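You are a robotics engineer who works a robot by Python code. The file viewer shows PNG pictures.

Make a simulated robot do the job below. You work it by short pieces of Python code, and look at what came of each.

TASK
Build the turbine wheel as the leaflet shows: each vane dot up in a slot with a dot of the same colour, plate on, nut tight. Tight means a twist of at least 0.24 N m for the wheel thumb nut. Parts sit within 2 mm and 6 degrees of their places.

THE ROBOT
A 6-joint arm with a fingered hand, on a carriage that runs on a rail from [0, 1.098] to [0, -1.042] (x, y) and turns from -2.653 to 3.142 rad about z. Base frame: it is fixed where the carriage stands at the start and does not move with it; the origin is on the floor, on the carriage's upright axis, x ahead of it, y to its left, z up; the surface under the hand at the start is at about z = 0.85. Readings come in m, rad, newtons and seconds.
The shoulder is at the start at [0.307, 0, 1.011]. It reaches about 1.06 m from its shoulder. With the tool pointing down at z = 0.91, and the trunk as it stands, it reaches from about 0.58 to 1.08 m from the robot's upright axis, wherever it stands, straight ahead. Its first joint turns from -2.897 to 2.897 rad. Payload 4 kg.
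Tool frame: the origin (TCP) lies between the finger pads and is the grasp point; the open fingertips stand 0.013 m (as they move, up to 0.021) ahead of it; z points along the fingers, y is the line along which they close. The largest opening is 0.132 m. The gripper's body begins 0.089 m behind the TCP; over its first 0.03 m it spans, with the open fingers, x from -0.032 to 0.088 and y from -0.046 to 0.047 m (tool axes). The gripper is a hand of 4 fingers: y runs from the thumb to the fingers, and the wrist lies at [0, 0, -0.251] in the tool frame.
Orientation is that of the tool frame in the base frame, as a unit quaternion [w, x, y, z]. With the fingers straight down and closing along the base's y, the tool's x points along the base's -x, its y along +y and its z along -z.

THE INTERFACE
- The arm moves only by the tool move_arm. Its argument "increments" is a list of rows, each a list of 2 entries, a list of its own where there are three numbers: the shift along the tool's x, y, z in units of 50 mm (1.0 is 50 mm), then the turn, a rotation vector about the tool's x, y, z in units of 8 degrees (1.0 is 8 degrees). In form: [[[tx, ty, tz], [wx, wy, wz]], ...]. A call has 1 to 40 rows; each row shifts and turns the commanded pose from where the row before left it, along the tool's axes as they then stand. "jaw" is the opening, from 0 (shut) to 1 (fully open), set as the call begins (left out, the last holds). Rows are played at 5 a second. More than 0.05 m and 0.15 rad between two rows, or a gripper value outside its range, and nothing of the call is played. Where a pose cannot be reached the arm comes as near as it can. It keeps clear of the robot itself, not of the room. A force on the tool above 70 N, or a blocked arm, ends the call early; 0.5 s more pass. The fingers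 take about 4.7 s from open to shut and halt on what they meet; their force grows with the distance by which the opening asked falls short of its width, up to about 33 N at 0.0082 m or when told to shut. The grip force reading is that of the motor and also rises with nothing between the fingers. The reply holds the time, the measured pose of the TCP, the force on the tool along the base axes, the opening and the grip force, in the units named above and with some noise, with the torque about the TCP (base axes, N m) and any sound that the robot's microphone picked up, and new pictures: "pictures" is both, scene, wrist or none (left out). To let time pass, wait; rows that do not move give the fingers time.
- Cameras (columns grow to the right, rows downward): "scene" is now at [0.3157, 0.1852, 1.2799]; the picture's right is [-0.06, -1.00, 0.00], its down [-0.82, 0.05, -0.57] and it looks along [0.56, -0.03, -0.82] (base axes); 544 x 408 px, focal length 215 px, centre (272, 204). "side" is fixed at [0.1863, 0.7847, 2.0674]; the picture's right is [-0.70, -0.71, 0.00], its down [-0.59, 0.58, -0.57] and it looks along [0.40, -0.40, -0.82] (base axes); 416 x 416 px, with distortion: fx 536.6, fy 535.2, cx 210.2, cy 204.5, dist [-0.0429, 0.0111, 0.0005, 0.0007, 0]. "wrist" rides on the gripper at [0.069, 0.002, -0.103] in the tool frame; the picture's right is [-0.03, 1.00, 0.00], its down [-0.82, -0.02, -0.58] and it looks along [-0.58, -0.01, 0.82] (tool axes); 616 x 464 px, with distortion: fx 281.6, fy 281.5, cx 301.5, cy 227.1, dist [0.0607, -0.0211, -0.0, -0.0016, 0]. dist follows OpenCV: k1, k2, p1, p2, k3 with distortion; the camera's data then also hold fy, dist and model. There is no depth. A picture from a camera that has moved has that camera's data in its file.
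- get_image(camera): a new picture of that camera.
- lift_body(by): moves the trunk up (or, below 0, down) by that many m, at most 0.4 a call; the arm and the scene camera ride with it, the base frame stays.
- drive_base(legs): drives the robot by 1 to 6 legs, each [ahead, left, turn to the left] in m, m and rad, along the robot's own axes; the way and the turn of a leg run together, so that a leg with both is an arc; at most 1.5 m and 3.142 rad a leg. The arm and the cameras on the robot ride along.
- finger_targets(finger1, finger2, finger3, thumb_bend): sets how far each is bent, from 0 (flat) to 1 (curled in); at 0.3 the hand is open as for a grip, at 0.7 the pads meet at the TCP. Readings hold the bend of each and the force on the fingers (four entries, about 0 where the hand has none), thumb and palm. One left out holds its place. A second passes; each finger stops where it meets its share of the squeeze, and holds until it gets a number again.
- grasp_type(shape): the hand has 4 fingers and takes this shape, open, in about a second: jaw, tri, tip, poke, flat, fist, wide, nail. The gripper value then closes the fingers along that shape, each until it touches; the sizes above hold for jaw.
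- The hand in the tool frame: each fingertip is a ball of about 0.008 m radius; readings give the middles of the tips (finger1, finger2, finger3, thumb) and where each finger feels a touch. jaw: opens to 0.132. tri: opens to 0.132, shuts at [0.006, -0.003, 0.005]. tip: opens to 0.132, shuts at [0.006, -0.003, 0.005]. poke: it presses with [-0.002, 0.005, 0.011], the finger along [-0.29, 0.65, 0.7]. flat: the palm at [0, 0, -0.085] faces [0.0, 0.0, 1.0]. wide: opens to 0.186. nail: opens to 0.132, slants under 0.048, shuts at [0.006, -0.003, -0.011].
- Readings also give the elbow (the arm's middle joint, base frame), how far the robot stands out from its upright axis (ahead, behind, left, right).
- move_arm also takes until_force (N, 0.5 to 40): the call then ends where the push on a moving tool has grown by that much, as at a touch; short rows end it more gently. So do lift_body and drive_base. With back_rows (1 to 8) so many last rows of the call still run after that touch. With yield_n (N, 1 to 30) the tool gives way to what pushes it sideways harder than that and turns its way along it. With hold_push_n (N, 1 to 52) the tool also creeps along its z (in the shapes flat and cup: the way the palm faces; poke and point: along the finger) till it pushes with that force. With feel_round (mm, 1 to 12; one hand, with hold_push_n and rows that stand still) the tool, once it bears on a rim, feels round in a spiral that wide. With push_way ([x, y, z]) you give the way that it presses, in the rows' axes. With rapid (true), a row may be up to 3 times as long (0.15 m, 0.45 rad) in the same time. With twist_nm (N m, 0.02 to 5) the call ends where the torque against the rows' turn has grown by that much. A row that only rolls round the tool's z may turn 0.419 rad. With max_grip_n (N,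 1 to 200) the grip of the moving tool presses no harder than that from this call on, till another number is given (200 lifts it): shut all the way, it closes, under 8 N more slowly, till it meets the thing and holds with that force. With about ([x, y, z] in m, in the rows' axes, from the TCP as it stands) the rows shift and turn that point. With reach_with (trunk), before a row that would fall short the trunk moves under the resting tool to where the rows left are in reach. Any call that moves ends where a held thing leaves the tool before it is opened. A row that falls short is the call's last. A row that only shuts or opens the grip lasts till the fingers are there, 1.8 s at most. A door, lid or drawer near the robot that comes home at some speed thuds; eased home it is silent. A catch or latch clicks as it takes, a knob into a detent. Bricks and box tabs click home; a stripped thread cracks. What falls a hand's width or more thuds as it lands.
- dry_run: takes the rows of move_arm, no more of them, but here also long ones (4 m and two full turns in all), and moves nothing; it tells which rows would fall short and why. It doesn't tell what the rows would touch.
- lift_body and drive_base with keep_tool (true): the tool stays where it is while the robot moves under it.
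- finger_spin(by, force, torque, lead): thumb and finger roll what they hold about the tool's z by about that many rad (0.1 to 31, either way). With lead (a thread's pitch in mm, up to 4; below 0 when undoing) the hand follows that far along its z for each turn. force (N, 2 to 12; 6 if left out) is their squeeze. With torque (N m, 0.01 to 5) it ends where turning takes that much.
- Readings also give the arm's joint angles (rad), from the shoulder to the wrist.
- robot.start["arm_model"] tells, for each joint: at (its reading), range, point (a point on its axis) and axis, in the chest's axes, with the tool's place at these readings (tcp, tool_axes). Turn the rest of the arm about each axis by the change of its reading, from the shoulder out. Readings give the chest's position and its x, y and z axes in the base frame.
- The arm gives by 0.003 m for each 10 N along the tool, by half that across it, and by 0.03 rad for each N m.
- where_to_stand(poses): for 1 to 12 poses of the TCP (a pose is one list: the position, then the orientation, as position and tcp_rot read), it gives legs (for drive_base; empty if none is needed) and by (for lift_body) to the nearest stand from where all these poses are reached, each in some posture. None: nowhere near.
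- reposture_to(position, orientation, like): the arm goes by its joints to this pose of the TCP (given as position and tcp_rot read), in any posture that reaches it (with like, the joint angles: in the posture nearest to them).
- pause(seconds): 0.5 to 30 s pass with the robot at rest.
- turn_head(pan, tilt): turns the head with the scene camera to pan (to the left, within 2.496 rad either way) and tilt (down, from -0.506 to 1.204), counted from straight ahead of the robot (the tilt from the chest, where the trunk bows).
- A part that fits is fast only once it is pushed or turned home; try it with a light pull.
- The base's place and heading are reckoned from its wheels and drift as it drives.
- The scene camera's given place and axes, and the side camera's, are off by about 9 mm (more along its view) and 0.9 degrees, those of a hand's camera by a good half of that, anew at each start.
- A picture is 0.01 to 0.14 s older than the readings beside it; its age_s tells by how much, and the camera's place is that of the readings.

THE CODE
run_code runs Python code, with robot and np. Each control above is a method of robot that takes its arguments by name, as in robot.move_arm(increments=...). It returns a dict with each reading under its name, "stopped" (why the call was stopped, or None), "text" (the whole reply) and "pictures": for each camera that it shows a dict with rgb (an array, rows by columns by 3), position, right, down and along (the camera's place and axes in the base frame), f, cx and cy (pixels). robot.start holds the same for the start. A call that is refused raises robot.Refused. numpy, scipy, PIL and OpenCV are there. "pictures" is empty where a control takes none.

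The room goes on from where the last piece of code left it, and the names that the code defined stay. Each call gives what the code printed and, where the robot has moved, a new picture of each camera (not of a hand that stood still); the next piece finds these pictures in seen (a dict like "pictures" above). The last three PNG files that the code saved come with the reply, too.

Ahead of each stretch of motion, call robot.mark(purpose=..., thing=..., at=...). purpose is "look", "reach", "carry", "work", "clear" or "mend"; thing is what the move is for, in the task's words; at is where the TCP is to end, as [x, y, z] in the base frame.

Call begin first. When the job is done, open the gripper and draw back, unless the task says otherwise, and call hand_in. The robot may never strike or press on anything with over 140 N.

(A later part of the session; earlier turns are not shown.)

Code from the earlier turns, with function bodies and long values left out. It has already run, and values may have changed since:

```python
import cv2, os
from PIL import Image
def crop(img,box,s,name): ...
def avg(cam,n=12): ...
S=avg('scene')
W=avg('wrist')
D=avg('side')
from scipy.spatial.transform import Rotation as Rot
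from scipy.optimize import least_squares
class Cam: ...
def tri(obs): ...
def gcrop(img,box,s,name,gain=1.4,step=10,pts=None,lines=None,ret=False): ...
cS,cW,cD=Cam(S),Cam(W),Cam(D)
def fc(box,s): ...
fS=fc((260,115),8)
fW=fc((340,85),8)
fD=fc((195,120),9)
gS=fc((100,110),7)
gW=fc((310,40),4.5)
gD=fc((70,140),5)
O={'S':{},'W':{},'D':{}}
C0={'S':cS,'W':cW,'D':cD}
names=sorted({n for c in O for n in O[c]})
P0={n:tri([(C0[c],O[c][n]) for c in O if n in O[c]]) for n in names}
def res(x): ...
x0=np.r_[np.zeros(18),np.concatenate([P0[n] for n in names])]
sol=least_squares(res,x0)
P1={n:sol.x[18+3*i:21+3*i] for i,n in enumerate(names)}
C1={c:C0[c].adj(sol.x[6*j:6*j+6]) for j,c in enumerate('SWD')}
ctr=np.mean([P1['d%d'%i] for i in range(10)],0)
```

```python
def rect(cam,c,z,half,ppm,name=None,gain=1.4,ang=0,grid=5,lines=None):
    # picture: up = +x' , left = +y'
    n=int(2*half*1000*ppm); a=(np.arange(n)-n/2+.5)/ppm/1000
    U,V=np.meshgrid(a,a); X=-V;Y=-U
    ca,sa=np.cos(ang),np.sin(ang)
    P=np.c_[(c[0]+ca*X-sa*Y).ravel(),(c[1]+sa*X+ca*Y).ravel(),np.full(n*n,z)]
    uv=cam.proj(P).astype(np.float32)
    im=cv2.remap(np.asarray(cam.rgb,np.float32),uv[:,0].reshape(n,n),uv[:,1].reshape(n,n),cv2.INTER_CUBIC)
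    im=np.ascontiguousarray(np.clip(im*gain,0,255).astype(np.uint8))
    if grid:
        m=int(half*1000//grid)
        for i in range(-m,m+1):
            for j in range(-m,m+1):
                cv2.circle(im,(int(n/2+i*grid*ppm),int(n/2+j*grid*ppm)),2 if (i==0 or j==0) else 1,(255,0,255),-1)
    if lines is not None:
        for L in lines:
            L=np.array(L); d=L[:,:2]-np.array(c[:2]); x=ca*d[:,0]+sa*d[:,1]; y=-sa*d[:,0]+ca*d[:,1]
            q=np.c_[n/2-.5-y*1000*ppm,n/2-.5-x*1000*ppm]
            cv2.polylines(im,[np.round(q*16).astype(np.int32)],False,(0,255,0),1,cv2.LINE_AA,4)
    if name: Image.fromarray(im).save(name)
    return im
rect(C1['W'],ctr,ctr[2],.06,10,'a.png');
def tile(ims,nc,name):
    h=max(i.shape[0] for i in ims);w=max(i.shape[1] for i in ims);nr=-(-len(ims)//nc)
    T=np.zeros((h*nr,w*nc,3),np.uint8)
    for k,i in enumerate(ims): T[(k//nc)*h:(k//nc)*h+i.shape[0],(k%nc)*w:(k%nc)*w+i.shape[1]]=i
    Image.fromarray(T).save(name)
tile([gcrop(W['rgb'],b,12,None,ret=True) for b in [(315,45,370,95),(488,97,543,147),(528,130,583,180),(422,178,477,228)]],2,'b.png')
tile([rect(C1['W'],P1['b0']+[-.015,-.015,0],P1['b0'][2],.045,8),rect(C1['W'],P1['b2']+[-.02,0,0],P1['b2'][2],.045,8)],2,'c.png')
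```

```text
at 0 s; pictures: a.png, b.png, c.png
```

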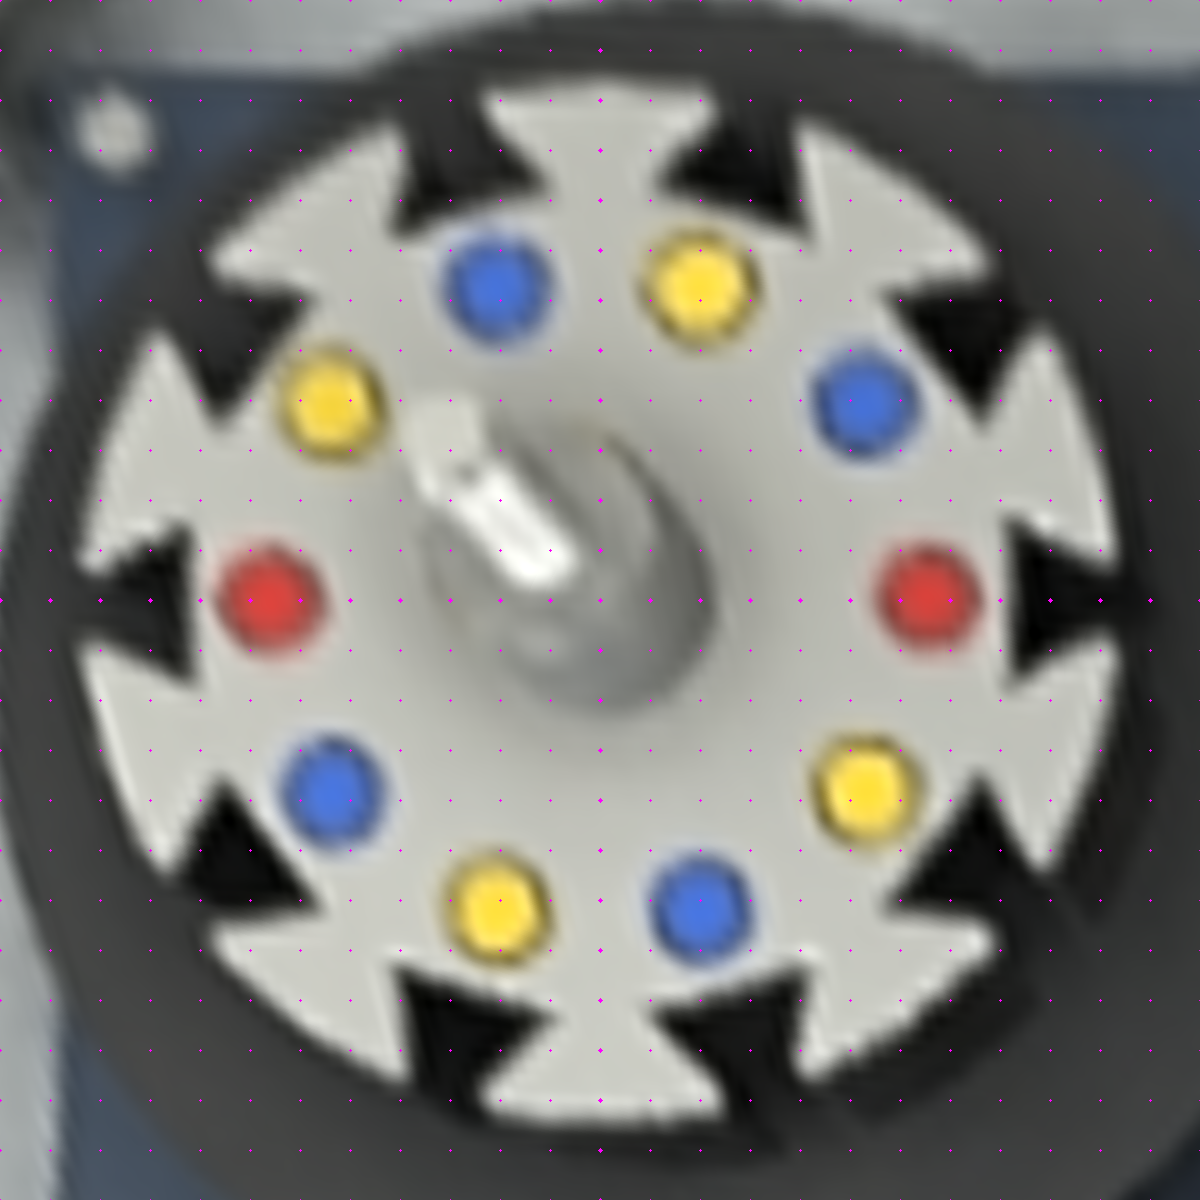

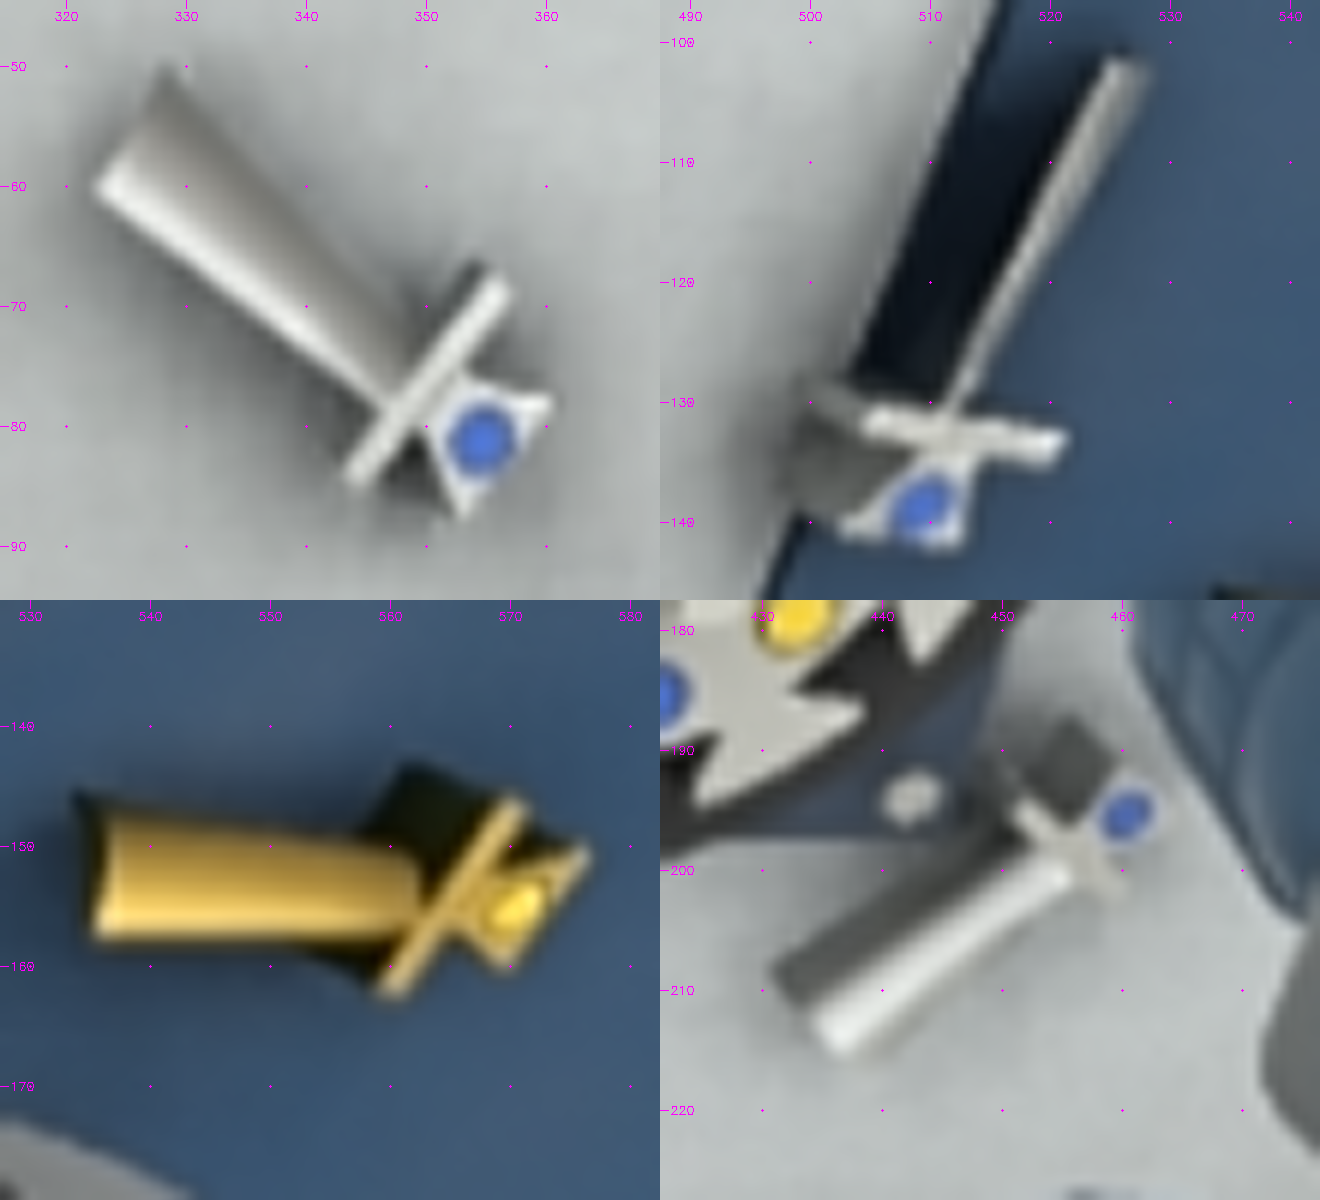

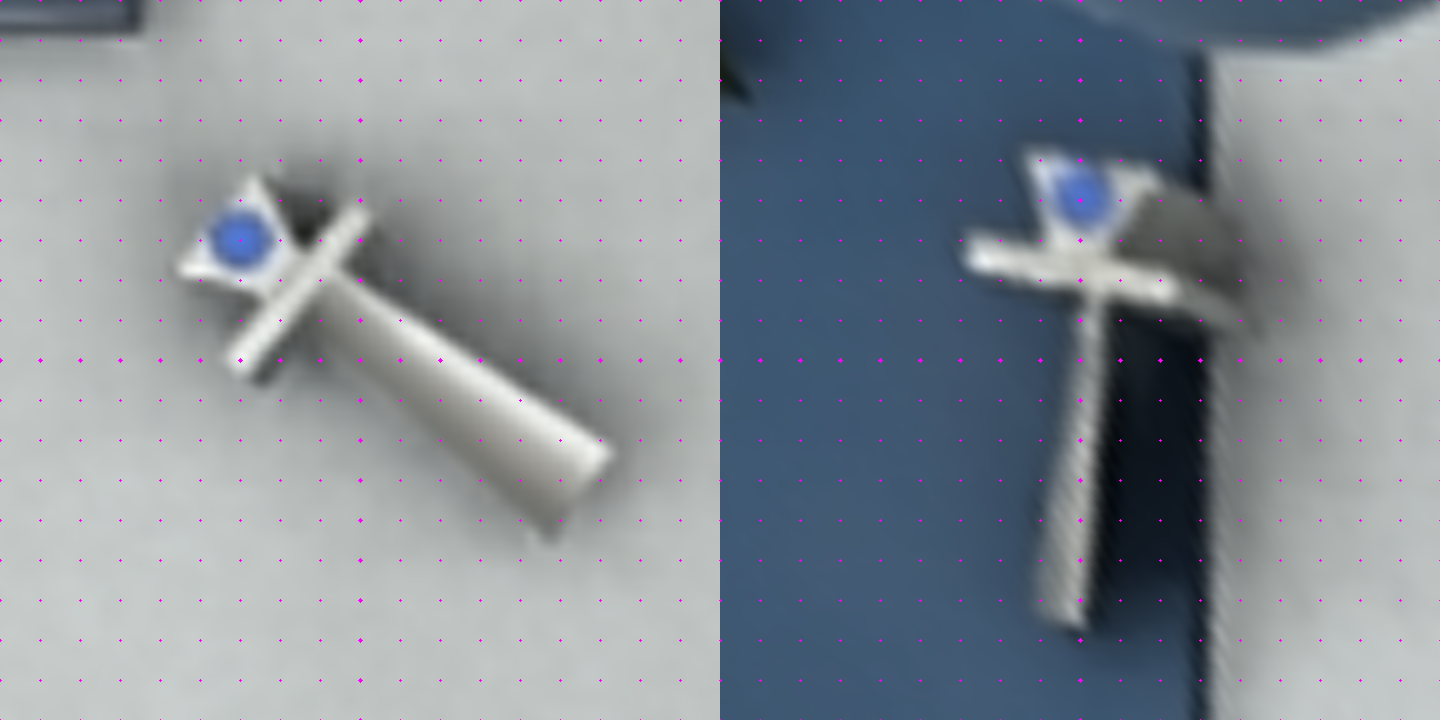

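```python
zt=0.8735
Vobs={ # dot, blade tip (scene), dot, blade tip (side)
'r0':(gS(996,279),gS(872,303),gD(622,351),gD(553,413)),
'r1':(gS(692,524),gS(783,620),gD(629,608),gD(735,627)),
'y0':(gS(796,380),gS(941,392),gD(581,493),gD(664,446)),
'y1':(gS(764,139),gS(738,84),gD(350,354),gD(268,330)),
'y2':(gS(474,96),gS(366,152),gD(114,456),gD(70,545)),
'y3':(gS(205,566),gS(74,673),gD(383,838),gD(376,948)),
'b0':(O['S']['b0'],fS(955,727),O['D']['b0'],fD(1195,632)),
'b1':(O['S']['b1'],fS(148,172),O['D']['b1'],fD(98,514)),
'b2':(O['S']['b2'],gS(1068,548),O['D']['b2'],gD(831,481)),
'b3':(O['S']['b3'],gS(559,465),O['D']['b3'],gD(498,636))}
V0={}
for n,(a,b,c,d) in Vobs.items():
    p=tri([(C1['S'],a),(C1['D'],c)]); q=tri([(C1['S'],b),(C1['D'],d)])
    an=np.degrees(np.arctan2(*(q-p)[[1,0]])); V0[n]=(p,an)
    print(n,p,q,round(np.linalg.norm((q-p)[:2]),4),round(an,1))
r=robot.get_image(camera='wrist'); print(r.keys())
A=np.array([np.r_[robot.get_image(camera='wrist')['pictures']['wrist']['position']] for i in range(6)]);print(A)
print('leaflet',tri([(C1['S'],gS(920,132)),(C1['D'],gD(420,280))]),tri([(C1['S'],(215.7,4.3)),(C1['D'],(103.5,101))]),tri([(C1['W'],(295,415)),(C1['D'],(219,24.5))]))
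```

```text
r0 [0.7807 0.2529 0.8773] [0.7814 0.3028 0.8682] 0.0499 89.2
r1 [0.6656 0.3569 0.8753] [0.6243 0.3234 0.8698] 0.0532 -141.0
y0 [0.7329 0.3274 0.8747] [0.7264 0.2743 0.8701] 0.0536 -96.9
y1 [0.8847 0.3557 0.8705] [0.9324 0.3743 0.8645] 0.0512 21.4
y2 [0.9206 0.4863 0.8729] [0.8998 0.5331 0.8619] 0.0512 113.9
y3 [0.6604 0.5247 0.8708] [0.624  0.5615 0.862 ] 0.0518 134.7
b0 [ 0.6147 -0.025   0.8719] [ 0.5756 -0.0595  0.8726] 0.0521 -138.5
b1 [0.8027 0.1803 0.873 ] [0.8457 0.1475 0.8654] 0.0541 -37.3
b2 [0.7014 0.2221 0.8765] [0.6501 0.2271 0.8687] 0.0515 174.5
b3 [0.6795 0.4599 0.8765] [0.7032 0.4121 0.8678] 0.0534 -63.6
dict_keys(['stopped', 'text', 'taken', 'pictures'])
[[ 0.5468 -0.0954  1.3243]
 [ 0.5468 -0.0954  1.3243]
 [ 0.5468 -0.0954  1.3243]
 [ 0.5468 -0.0954  1.3243]
 [ 0.5468 -0.0954  1.3243]
 [ 0.5468 -0.0954  1.3243]]
leaflet [0.9032 0.2913 0.8572] [1.0552 0.2953 1.1159] [ 1.0661 -0.1207  1.1185]
at 0 s; pictures: none, as the robot has not moved
```

```python
def q2R(q): return Rot.from_quat([q[1],q[2],q[3],q[0]]).as_matrix()
def R2q(R): q=Rot.from_matrix(R).as_quat(); return [q[3],q[0],q[1],q[2]]
Rz=lambda d:Rot.from_euler('z',d,degrees=True).as_matrix()
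R0=np.diag([-1.,1,-1])
def Rb(beta,tilt=(0,0)): # beta: heading of tool -x; tilt: about tool x, y in degrees
    return Rz(beta)@R0@Rot.from_rotvec(np.radians([tilt[0],tilt[1],0])).as_matrix()
def rows_from(poses,p,R):
    rows=[]
    for p2,R2 in poses:
        t=R.T@(p2-p)/.05; w=np.degrees(Rot.from_matrix(R.T@R2).as_rotvec())/8
        rows.append([[float(v) for v in t],[float(v) for v in w]]); p,R=p2,R2
    return rows
st={'p':np.array([0.6158,-0.097,1.221]),'b':0.,'t':np.zeros(2)}
def lin(p,b,n=20):
    return [(st['p']+(np.array(p)-st['p'])*s,Rb(st['b']+(b-st['b'])*s)) for s in np.linspace(0,1,n+1)[1:]]
for n,(p,an) in V0.items():
    if an>150: an-=360
    g=p+.008*np.array([np.cos(np.radians(an)),np.sin(np.radians(an)),0])
    r=robot.dry_run(increments=rows_from(lin(g,an,24),st['p'],Rb(0)))
    print(n,r['text'])
    print(robot.where_to_stand(poses=[list(g)+R2q(Rb(an))])['text'])
```

```text
r0 every row is in reach
fingertips at the last pose, as now bent (base frame): [[0.706, 0.243, 0.872], [0.707, 0.279, 0.872], [0.855, 0.278, 0.872], [0.854, 0.242, 0.872]]
legs: []
by: 0.0
r1 every row is in reach
fingertips at the last pose, as now bent (base frame): [[0.721, 0.305, 0.87], [0.693, 0.282, 0.87], [0.6, 0.397, 0.87], [0.628, 0.42, 0.87]]
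legs: []
by: 0.0
y0 every row is in reach
fingertips at the last pose, as now bent (base frame): [[0.808, 0.328, 0.87], [0.804, 0.292, 0.87], [0.657, 0.31, 0.87], [0.661, 0.346, 0.87]]
legs: []
by: 0.0
y1 every row is in reach
fingertips at the last pose, as now bent (base frame): [[0.849, 0.42, 0.865], [0.882, 0.433, 0.865], [0.936, 0.296, 0.865], [0.902, 0.282, 0.865]]
legs: [[0.0001, 0.1496, 0.0]]
by: 0.0
y2 every row is in reach
fingertips at the last pose, as now bent (base frame): [[0.857, 0.447, 0.867], [0.842, 0.479, 0.867], [0.977, 0.54, 0.867], [0.992, 0.507, 0.867]]
legs: [[0.0001, 0.3746, 0.0]]
by: 0.0
y3 every row is in reach
fingertips at the last pose, as now bent (base frame): [[0.615, 0.465, 0.865], [0.59, 0.491, 0.865], [0.695, 0.595, 0.865], [0.72, 0.569, 0.865]]
legs: []
by: 0.0
b0 every row is in reach
fingertips at the last pose, as now bent (base frame): [[0.671, -0.074, 0.867], [0.644, -0.098, 0.867], [0.546, 0.013, 0.867], [0.573, 0.036, 0.867]]
legs: []
by: 0.0
b1 every row is in reach
fingertips at the last pose, as now bent (base frame): [[0.839, 0.245, 0.867], [0.868, 0.223, 0.867], [0.779, 0.105, 0.867], [0.75, 0.127, 0.867]]
legs: []
by: 0.0
b2 every row is in reach
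fingertips at the last pose, as now bent (base frame): [[0.704, 0.147, 0.87], [0.668, 0.15, 0.87], [0.683, 0.298, 0.87], [0.718, 0.294, 0.87]]
legs: []
by: 0.0
b3 every row is in reach
fingertips at the last pose, as now bent (base frame): [[0.742, 0.501, 0.87], [0.758, 0.469, 0.87], [0.625, 0.403, 0.87], [0.609, 0.436, 0.87]]
legs: []
by: 0.0
at 0 s; pictures: scene, wrist, side
```

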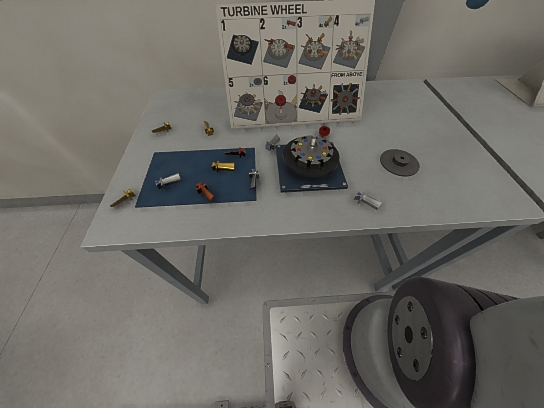

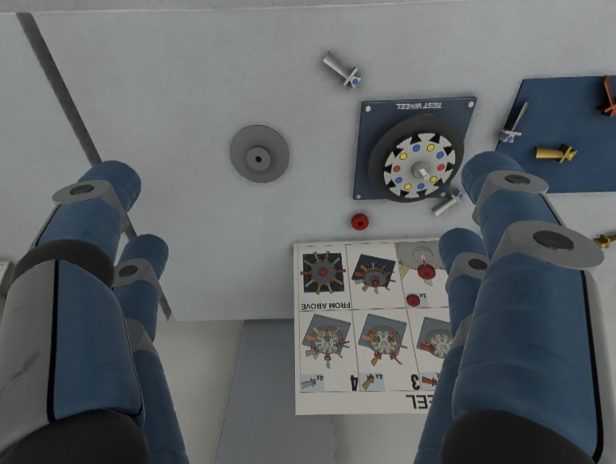

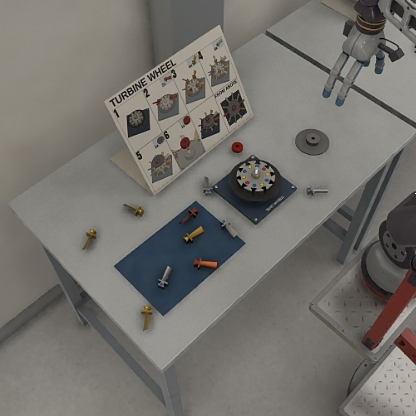

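```python
def show(r,keys=('stopped','clock','position','tcp_rot','contact_force','ft_torque','opening','grip_force','finger forces','fingertips')):
    for k in keys: print(k,np.array(r[k]).tolist() if r.get(k) is not None else None)
def plan(wps,v=.045,w=8.0,blend=.03,ease=True):
    # wps: list of (pos,beta[,tilt]); returns list of state vectors
    X=[np.r_[st['p'],st['b'],st['t']]]
    for q in wps: X.append(np.r_[q[0],q[1],q[2] if len(q)>2 else X[-1][4:]])
    X=np.array(X); pts=[X[0]]
    for i in range(1,len(X)-1):
        la=np.linalg.norm((X[i]-X[i-1])[:3]); lb=np.linalg.norm((X[i+1]-X[i])[:3])
        a=X[i]+(X[i-1]-X[i])*min(.5,blend/max(la,1e-6)); b=X[i]+(X[i+1]-X[i])*min(.5,blend/max(lb,1e-6))
        for s in np.linspace(0,1,15): pts.append((1-s)**2*a+2*s*(1-s)*X[i]+s*s*b)
    pts.append(X[-1]); pts=np.array(pts); d=np.diff(pts,axis=0)
    c=np.r_[0,np.cumsum(np.maximum(np.linalg.norm(d[:,:3],axis=1)/v,np.linalg.norm(d[:,3:],axis=1)/w)+1e-9)]
    L=c[-1]; n=1
    while True:
        prof=np.array([min(1,(i+1)/3,(n-i)/3) if ease else 1. for i in range(n)])
        if prof.sum()>=L-1e-6: break
        n+=1
    s=np.cumsum(prof)/prof.sum()*L
    return np.array([np.interp(s,c,pts[:,k]) for k in range(6)]).T
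LOG=[]
def go(wps,v=.045,w=8.0,blend=.03,ease=True,still=0,dry=False,**kw):
    X=plan(wps,v,w,blend,ease)
    rows=rows_from([(x[:3],Rb(x[3],x[4:])) for x in X],st['p'],Rb(st['b'],st['t']))+[[[0,0,0],[0,0,0]]]*still
    if dry: return robot.dry_run(increments=rows)['text'],len(rows)
    r=robot.move_arm(increments=rows,**kw)
    st.update(p=X[-1,:3].copy(),b=X[-1,3],t=X[-1,4:].copy())
    return after(r)
def after(r):
    global last
    last=r; LOG.append((dict(st),{k:v for k,v in r.items() if k!='pictures'}))
    e=np.degrees(Rot.from_matrix(q2R(r['tcp_rot'])@Rb(st['b'],st['t']).T).as_rotvec())
    print('t',r['clock'],'stop',r['stopped'],'pos',np.array(r['position']),'err mm',((np.array(r['position'])-st['p'])*1000).round(1),'deg',e.round(2),'F',r['contact_force'],'T',r['ft_torque'],'open',r['opening'],'grip',r['grip_force'])
    return r
VIEWS=[]
def snap(tag,n=8):
    p=avg('wrist',n); c=Cam(p); c.tag=tag; c.st=dict(st); c.read=last; VIEWS.append(c); return c
cW.tag='start'; cW.st=dict(st); cW.read=robot.start; VIEWS.append(cW)
robot.mark(purpose='reach',thing='red vane',at=[0.659,0.352,0.878])
r=robot.grasp_type(shape='tip'); print(r['text'])
r=go([([0.675,0.10,1.05],-55)],jaw=0.042/0.132); print(r['text'])
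c=snap('pass1')
```

```text
clock: 0.9
position: [0.616, -0.0968, 1.2209]
tcp_rot: [0.0, 0.0, 1.0, 0.0]
contact_force: [-0.6, -0.6, -0.4]
ft_torque: [0.01, -0.01, -0.01]
opening: 0.1321
grip_force: 0.0
shape: tip
bend: [0.3, 0.3, 0.3, 0.3]
finger forces: [0.1, 0.1, 0.0, 0.1, 0.1, 0.1]
fingertips: [[0.0182, 0.0732, 0.0048], [-0.0177, 0.0743, 0.0046], [-0.0183, -0.0737, 0.0049], [0.0184, -0.0741, 0.0052]]
joint angles: [0.305, -0.216, 0.0, 1.792, 0.0, 1.566, -1.876]
elbow: [0.2572, 0.0164, 1.4346]
trunk travel left (down, up): [-0.325, 0.303]
robot x, y, heading: [-0.0011, 0.0008, 0.0]
stands out: [0.665, 0.3, 1.328, 1.272]
chest position: [0.3063, 0.0015, 1.0111]
chest axes: [[1.0, 0.0, 0.0], [0.0, 1.0, 0.0], [0.0, 0.0, 1.0]]
head pan, tilt: [-0.061, 0.97]
t 3.2 stop None pos [0.6748 0.0989 1.0483] err mm [-0.2 -1.1 -1.7] deg [-0.1   0.05 -0.03] F [-0.9, -0.2, 0.3] T [0.04, -0.01, 0.0] open 0.039 grip 0.1
clock: 3.2
position: [0.6748, 0.0989, 1.0483]
tcp_rot: [0.0, 0.462, 0.887, -0.001]
contact_force: [-0.9, -0.2, 0.3]
ft_torque: [0.04, -0.01, 0.0]
opening: 0.039
grip_force: 0.1
shape: tip
bend: [0.59, 0.59, 0.59, 0.58]
finger forces: [0.0, 0.0, 0.0, 0.0, 0.0, 0.0]
fingertips: [[0.0181, 0.0259, 0.0052], [-0.0179, 0.0259, 0.0053], [-0.018, -0.0261, 0.0053], [0.018, -0.0282, 0.0055]]
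joint angles: [-0.265, -0.026, 0.0, 2.068, 0.0, 1.101, -0.347]
elbow: [0.3348, 0.0039, 1.435]
joints allow a turn about the tool's z of: [3.316, -2.618]
trunk travel left (down, up): [-0.325, 0.303]
robot x, y, heading: [-0.0011, 0.0008, 0.0]
stands out: [0.743, 0.3, 1.328, 1.272]
chest position: [0.3063, 0.0015, 1.0111]
chest axes: [[1.0, 0.0, 0.0], [0.0, 1.0, 0.0], [0.0, 0.0, 1.0]]
head pan, tilt: [-0.061, 0.97]
at 3 s; pictures: scene, wrist, side
```

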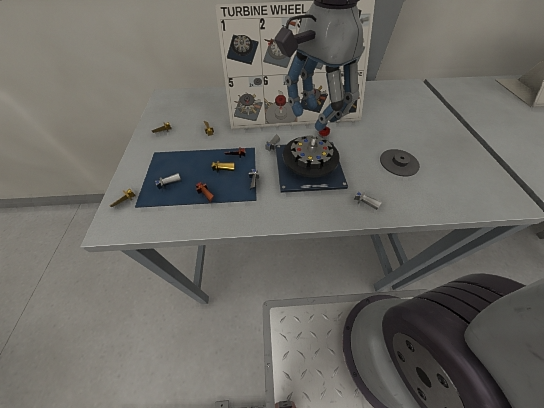

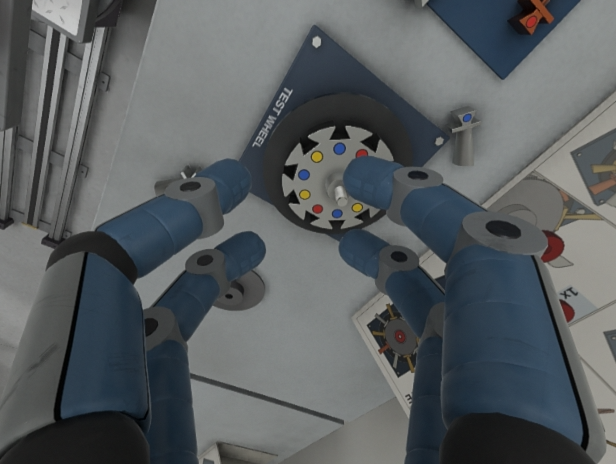

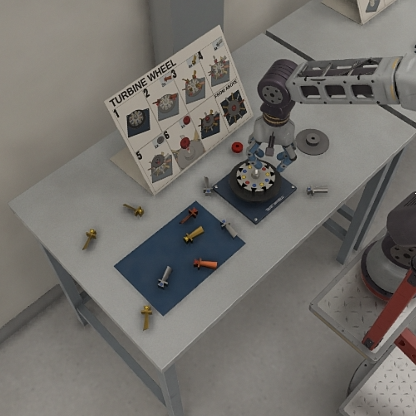

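```python
for cc,rr in ((cW,robot.start),(c,last),(Cam(seen['wrist']),last)):
    R=q2R(rr['tcp_rot']); print(R.T@(cc.pos-rr['position']), Rot.from_matrix(R.T@cc.R).as_rotvec(degrees=True),cc.pos)
gcrop(c.rgb,(230,10,490,250),5,'a.png',gain=1.6)
tile([gcrop(c.rgb,b,9,None,gain=1.7,ret=True) for b in [(430,100,500,175),(495,0,565,60)]],2,'b.png')
S2=avg('scene',6);D2=avg('side',6)
tile([gcrop(S2['rgb'],(265,0,380,150),6,None,ret=True),gcrop(D2['rgb'],(225,70,325,200),7,None,ret=True)],2,'c.png')
```

```text
[ 0.0692  0.0014 -0.1034] [-27.309  -28.0569  88.2663] [ 0.5468 -0.0954  1.3243]
[ 0.0704  0.0015 -0.1042] [-27.3483 -27.8986  88.159 ] [0.6358 0.1576 1.1524]
[ 0.0704  0.0015 -0.1042] [-27.3483 -27.8986  88.159 ] [0.6358 0.1576 1.1524]
at 3 s; pictures: a.png, b.png, c.png
```

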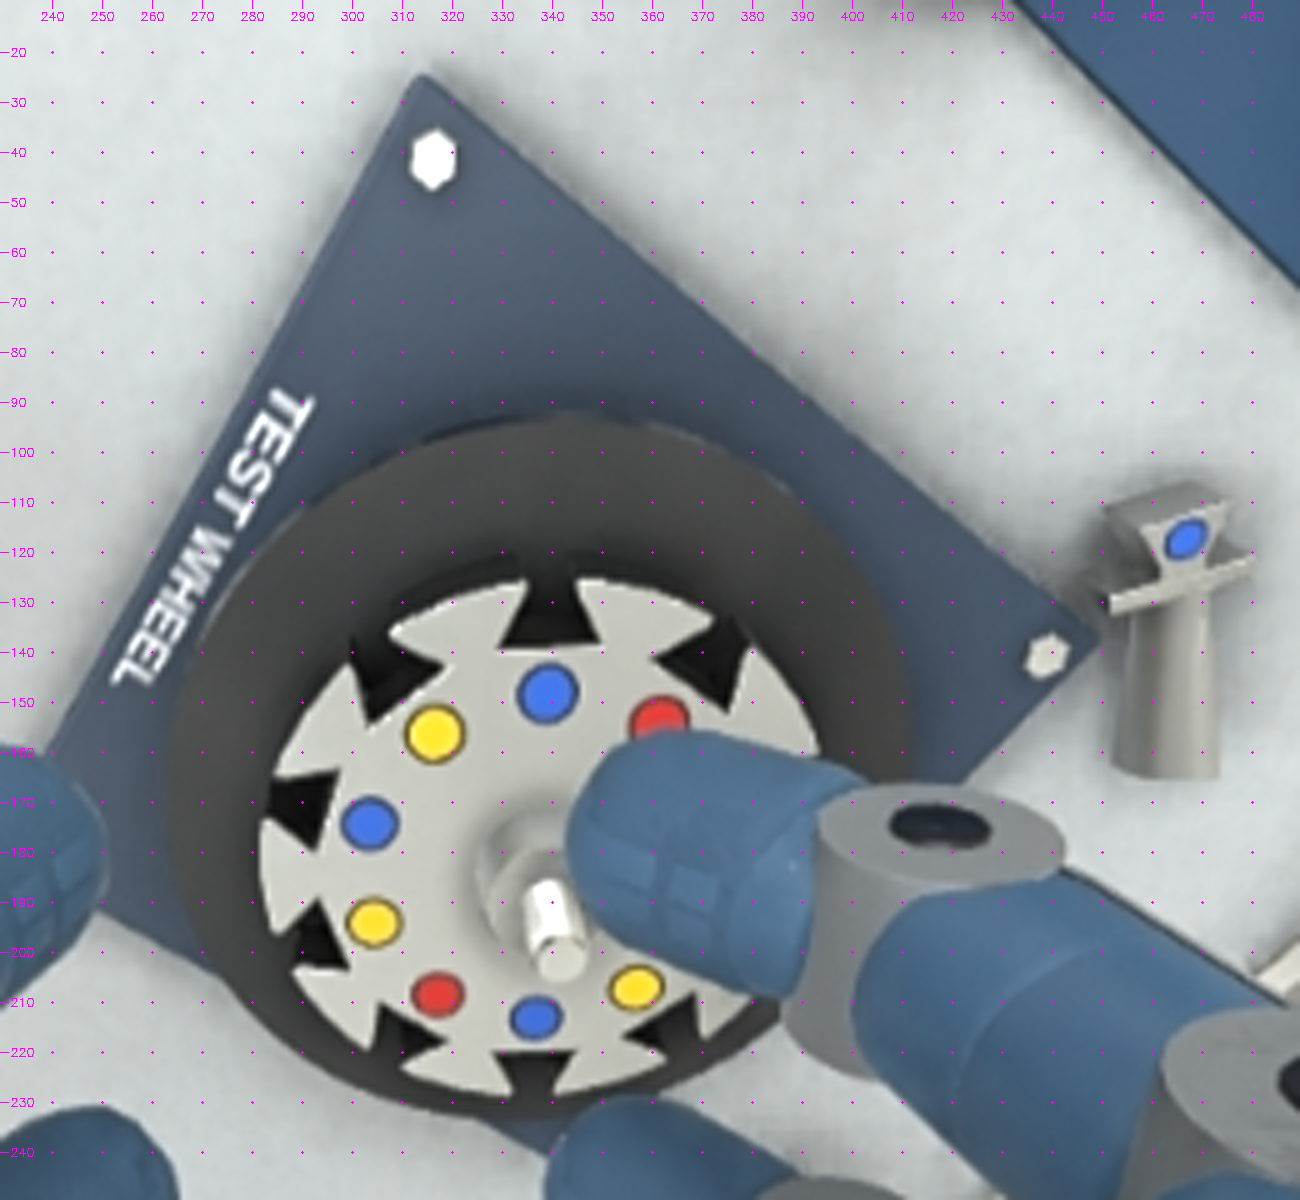

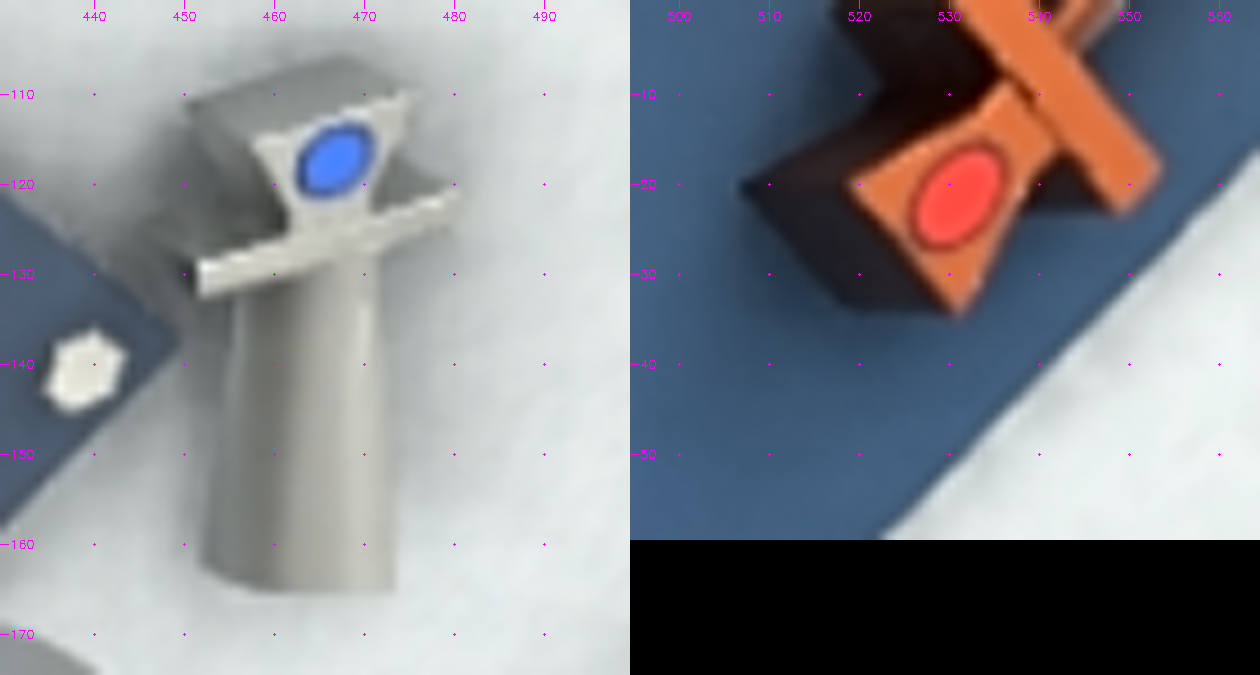

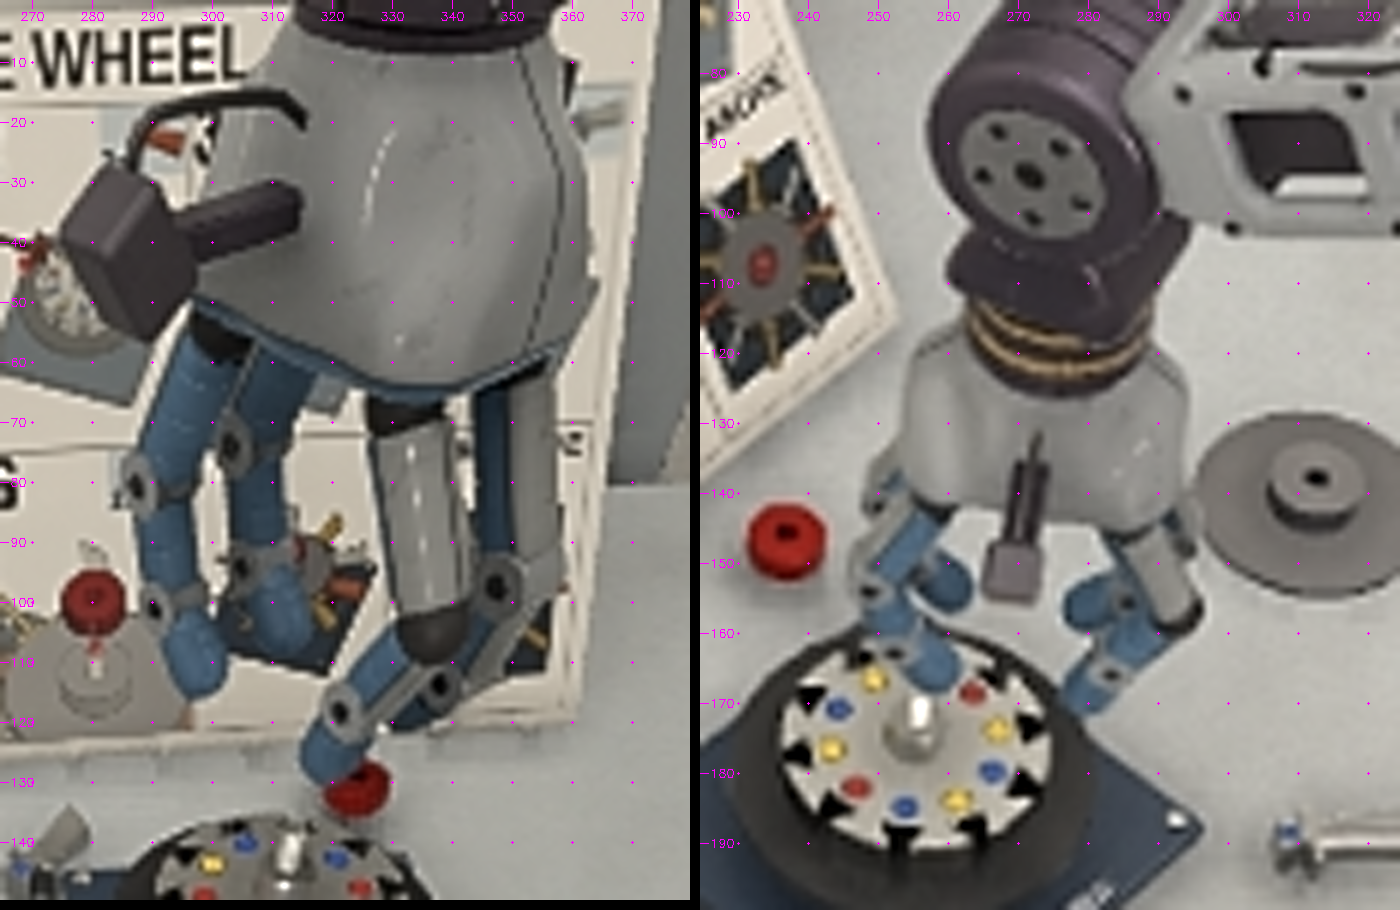

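```python
MT=np.array([0.069,0.0016,-0.1034]); MR=R0.T@cW.R
def toolpose(c): R=c.R@MR.T; return c.pos-R@MT,R
def toolerr(c):
    p,R=toolpose(c); return ((p-c.st['p'])*1000).round(2),np.degrees(Rot.from_matrix(R@Rb(c.st['b'],c.st['t']).T).as_rotvec()).round(2)
print(toolerr(cW),toolerr(c))
U=lambda b:np.array([np.cos(np.radians(b)),np.sin(np.radians(b)),0.])
p=V0['r1'][0]+.026*U(-141); p[2]=0.93
r=go([([p[0]+.003,p[1]-.02,1.0],-133),(p,-141)],blend=.08,still=2); print(r['fingertips'])
c=snap('r1_pre'); print(toolerr(c))
gcrop(c.rgb,(200,60,400,260),6,'a.png',gain=1.6)
```

```text
(array([ 0. ,  0. , -0.1]), array([0., 0., 0.])) (array([-0.85,  0.24, -1.01]), array([-0.  ,  0.02,  0.12]))
t 6.7 stop None pos [0.6467 0.3414 0.9301] err mm [1.3 0.9 0.1] deg [0.07 0.15 0.15] F [-0.1, -0.3, 0.1] T [0.02, -0.02, 0.01] open 0.0415 grip 0.0
[[0.018, 0.029, 0.005], [-0.0177, 0.0288, 0.0051], [-0.0175, -0.0294, 0.005], [0.0178, -0.0291, 0.0051]]
(array([-0.19,  1.23,  0.46]), array([0.08, 0.12, 0.14]))
at 7 s; pictures: scene, wrist, side, a.png
```

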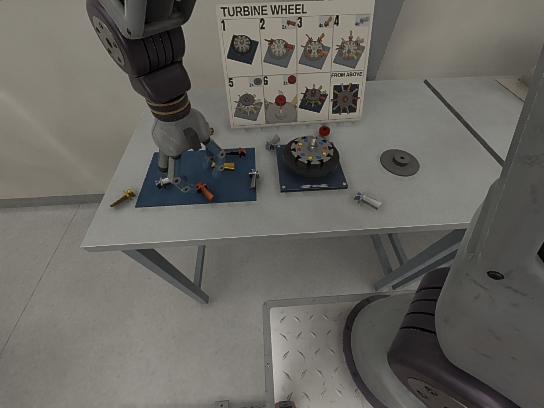

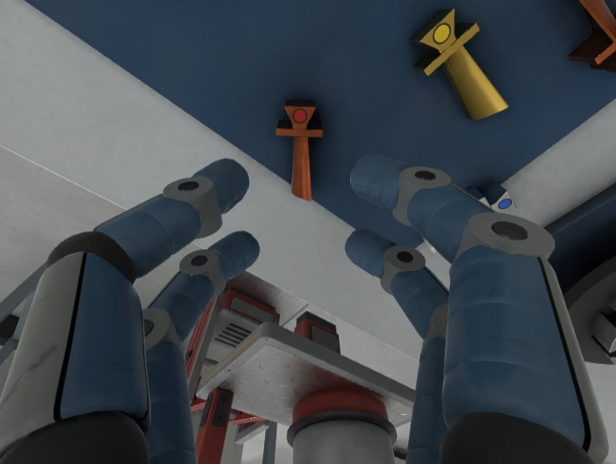

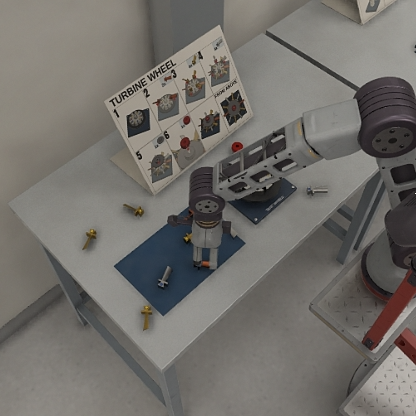

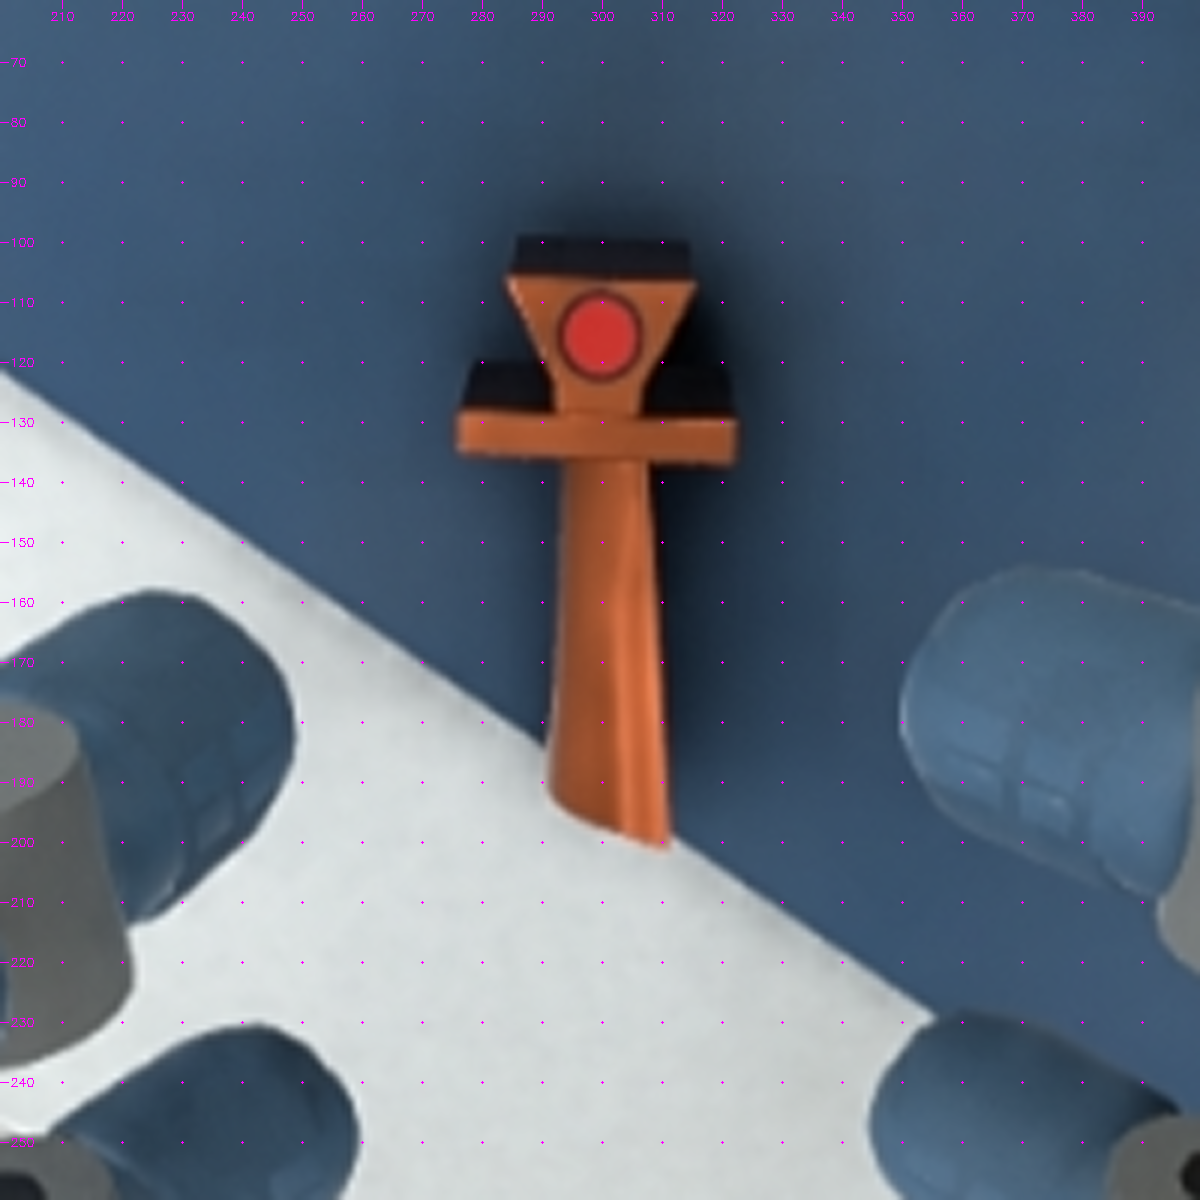

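```python
from scipy import ndimage as ndi
def blob(cam,uv,rad):
    im=cam.rgb; u,v=int(round(uv[0])),int(round(uv[1])); R=int(rad*1.8)+2
    y0,x0=max(v-R,0),max(u-R,0)
    w=im[y0:v+R+1,x0:u+R+1].astype(np.float32); s=6
    w=cv2.resize(w,None,fx=s,fy=s,interpolation=cv2.INTER_CUBIC)
    cy,cx=int((uv[1]-y0+.5)*s),int((uv[0]-x0+.5)*s)
    col=w[cy-3:cy+4,cx-3:cx+4].mean((0,1)); d=np.linalg.norm(w-col,axis=2)
    yy,xx=np.mgrid[:d.shape[0],:d.shape[1]]; rr=np.hypot(yy-cy,xx-cx)/s
    th=.4*np.percentile(d[(rr>rad*1.1)&(rr<rad*1.5)],30)
    lab,_=ndi.label(d<th); m=ndi.binary_fill_holes(lab==lab[cy,cx])
    return np.array([x0+(xx[m].mean()+.5)/s-.5,y0+(yy[m].mean()+.5)/s-.5]),np.sqrt(m.sum()/np.pi)/s
v0,v1,v2=VIEWS
f1=fc((230,10),5)
OW=[dict(O['W']),{},{}]
for n in list(OW[0]):
    if n[0] in 'ds': OW[0][n]=blob(v0,OW[0][n],3.2)[0]
OW[0]['y0']=(569.8,155.0)
for n,q in dict(d6=(548,693),d7=(435,733),d8=(370,824),d9=(373,922),d0=(437,994),d1=(536,1018),d2=(636,988),s0=(433,160),s3=(1046,656),b1=(1186,539)).items():
    OW[1][n],rr=blob(v1,f1(*q),5 if n!='b1' else 4); print(n,OW[1][n]-f1(*q),rr)
OW[1]['r0']=(531.0,21.2)
OW[2]['r1']=(299.8,115.6)
gcrop(v2.rgb,(395,0,616,230),5.5,'a.png',gain=1.6)
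gcrop(v1.rgb,(400,0,616,100),6,'b.png',gain=1.6)
print(blob(v2,(442,33),8),blob(v2,(505,203),5))
```

```text
d6 [-0.1219  0.0817] 4.424483924742311
d7 [-0.0308  0.1187] 4.4553516337178705
d8 [-0.1166  0.0242] 4.115963981621313
d9 [0.1355 0.1475] 3.840359105584915
d0 [0.1347 0.2203] 3.998278359425792
d1 [-0.1115  0.0675] 3.57691054351822
d2 [ 0.0432 -0.0043] 3.6466806399047536
s0 [ 0.0353 -0.169 ] 4.753015882338945
s3 [0.0971 0.0255] 3.855295487576335
b1 [-0.0486  0.0622] 2.752733855539034
(array([441.4874,  33.2524]), np.float64(6.763741878401113)) (array([504.6504, 203.5194]), np.float64(4.13311390582574))
at 7 s; pictures: a.png, b.png
```

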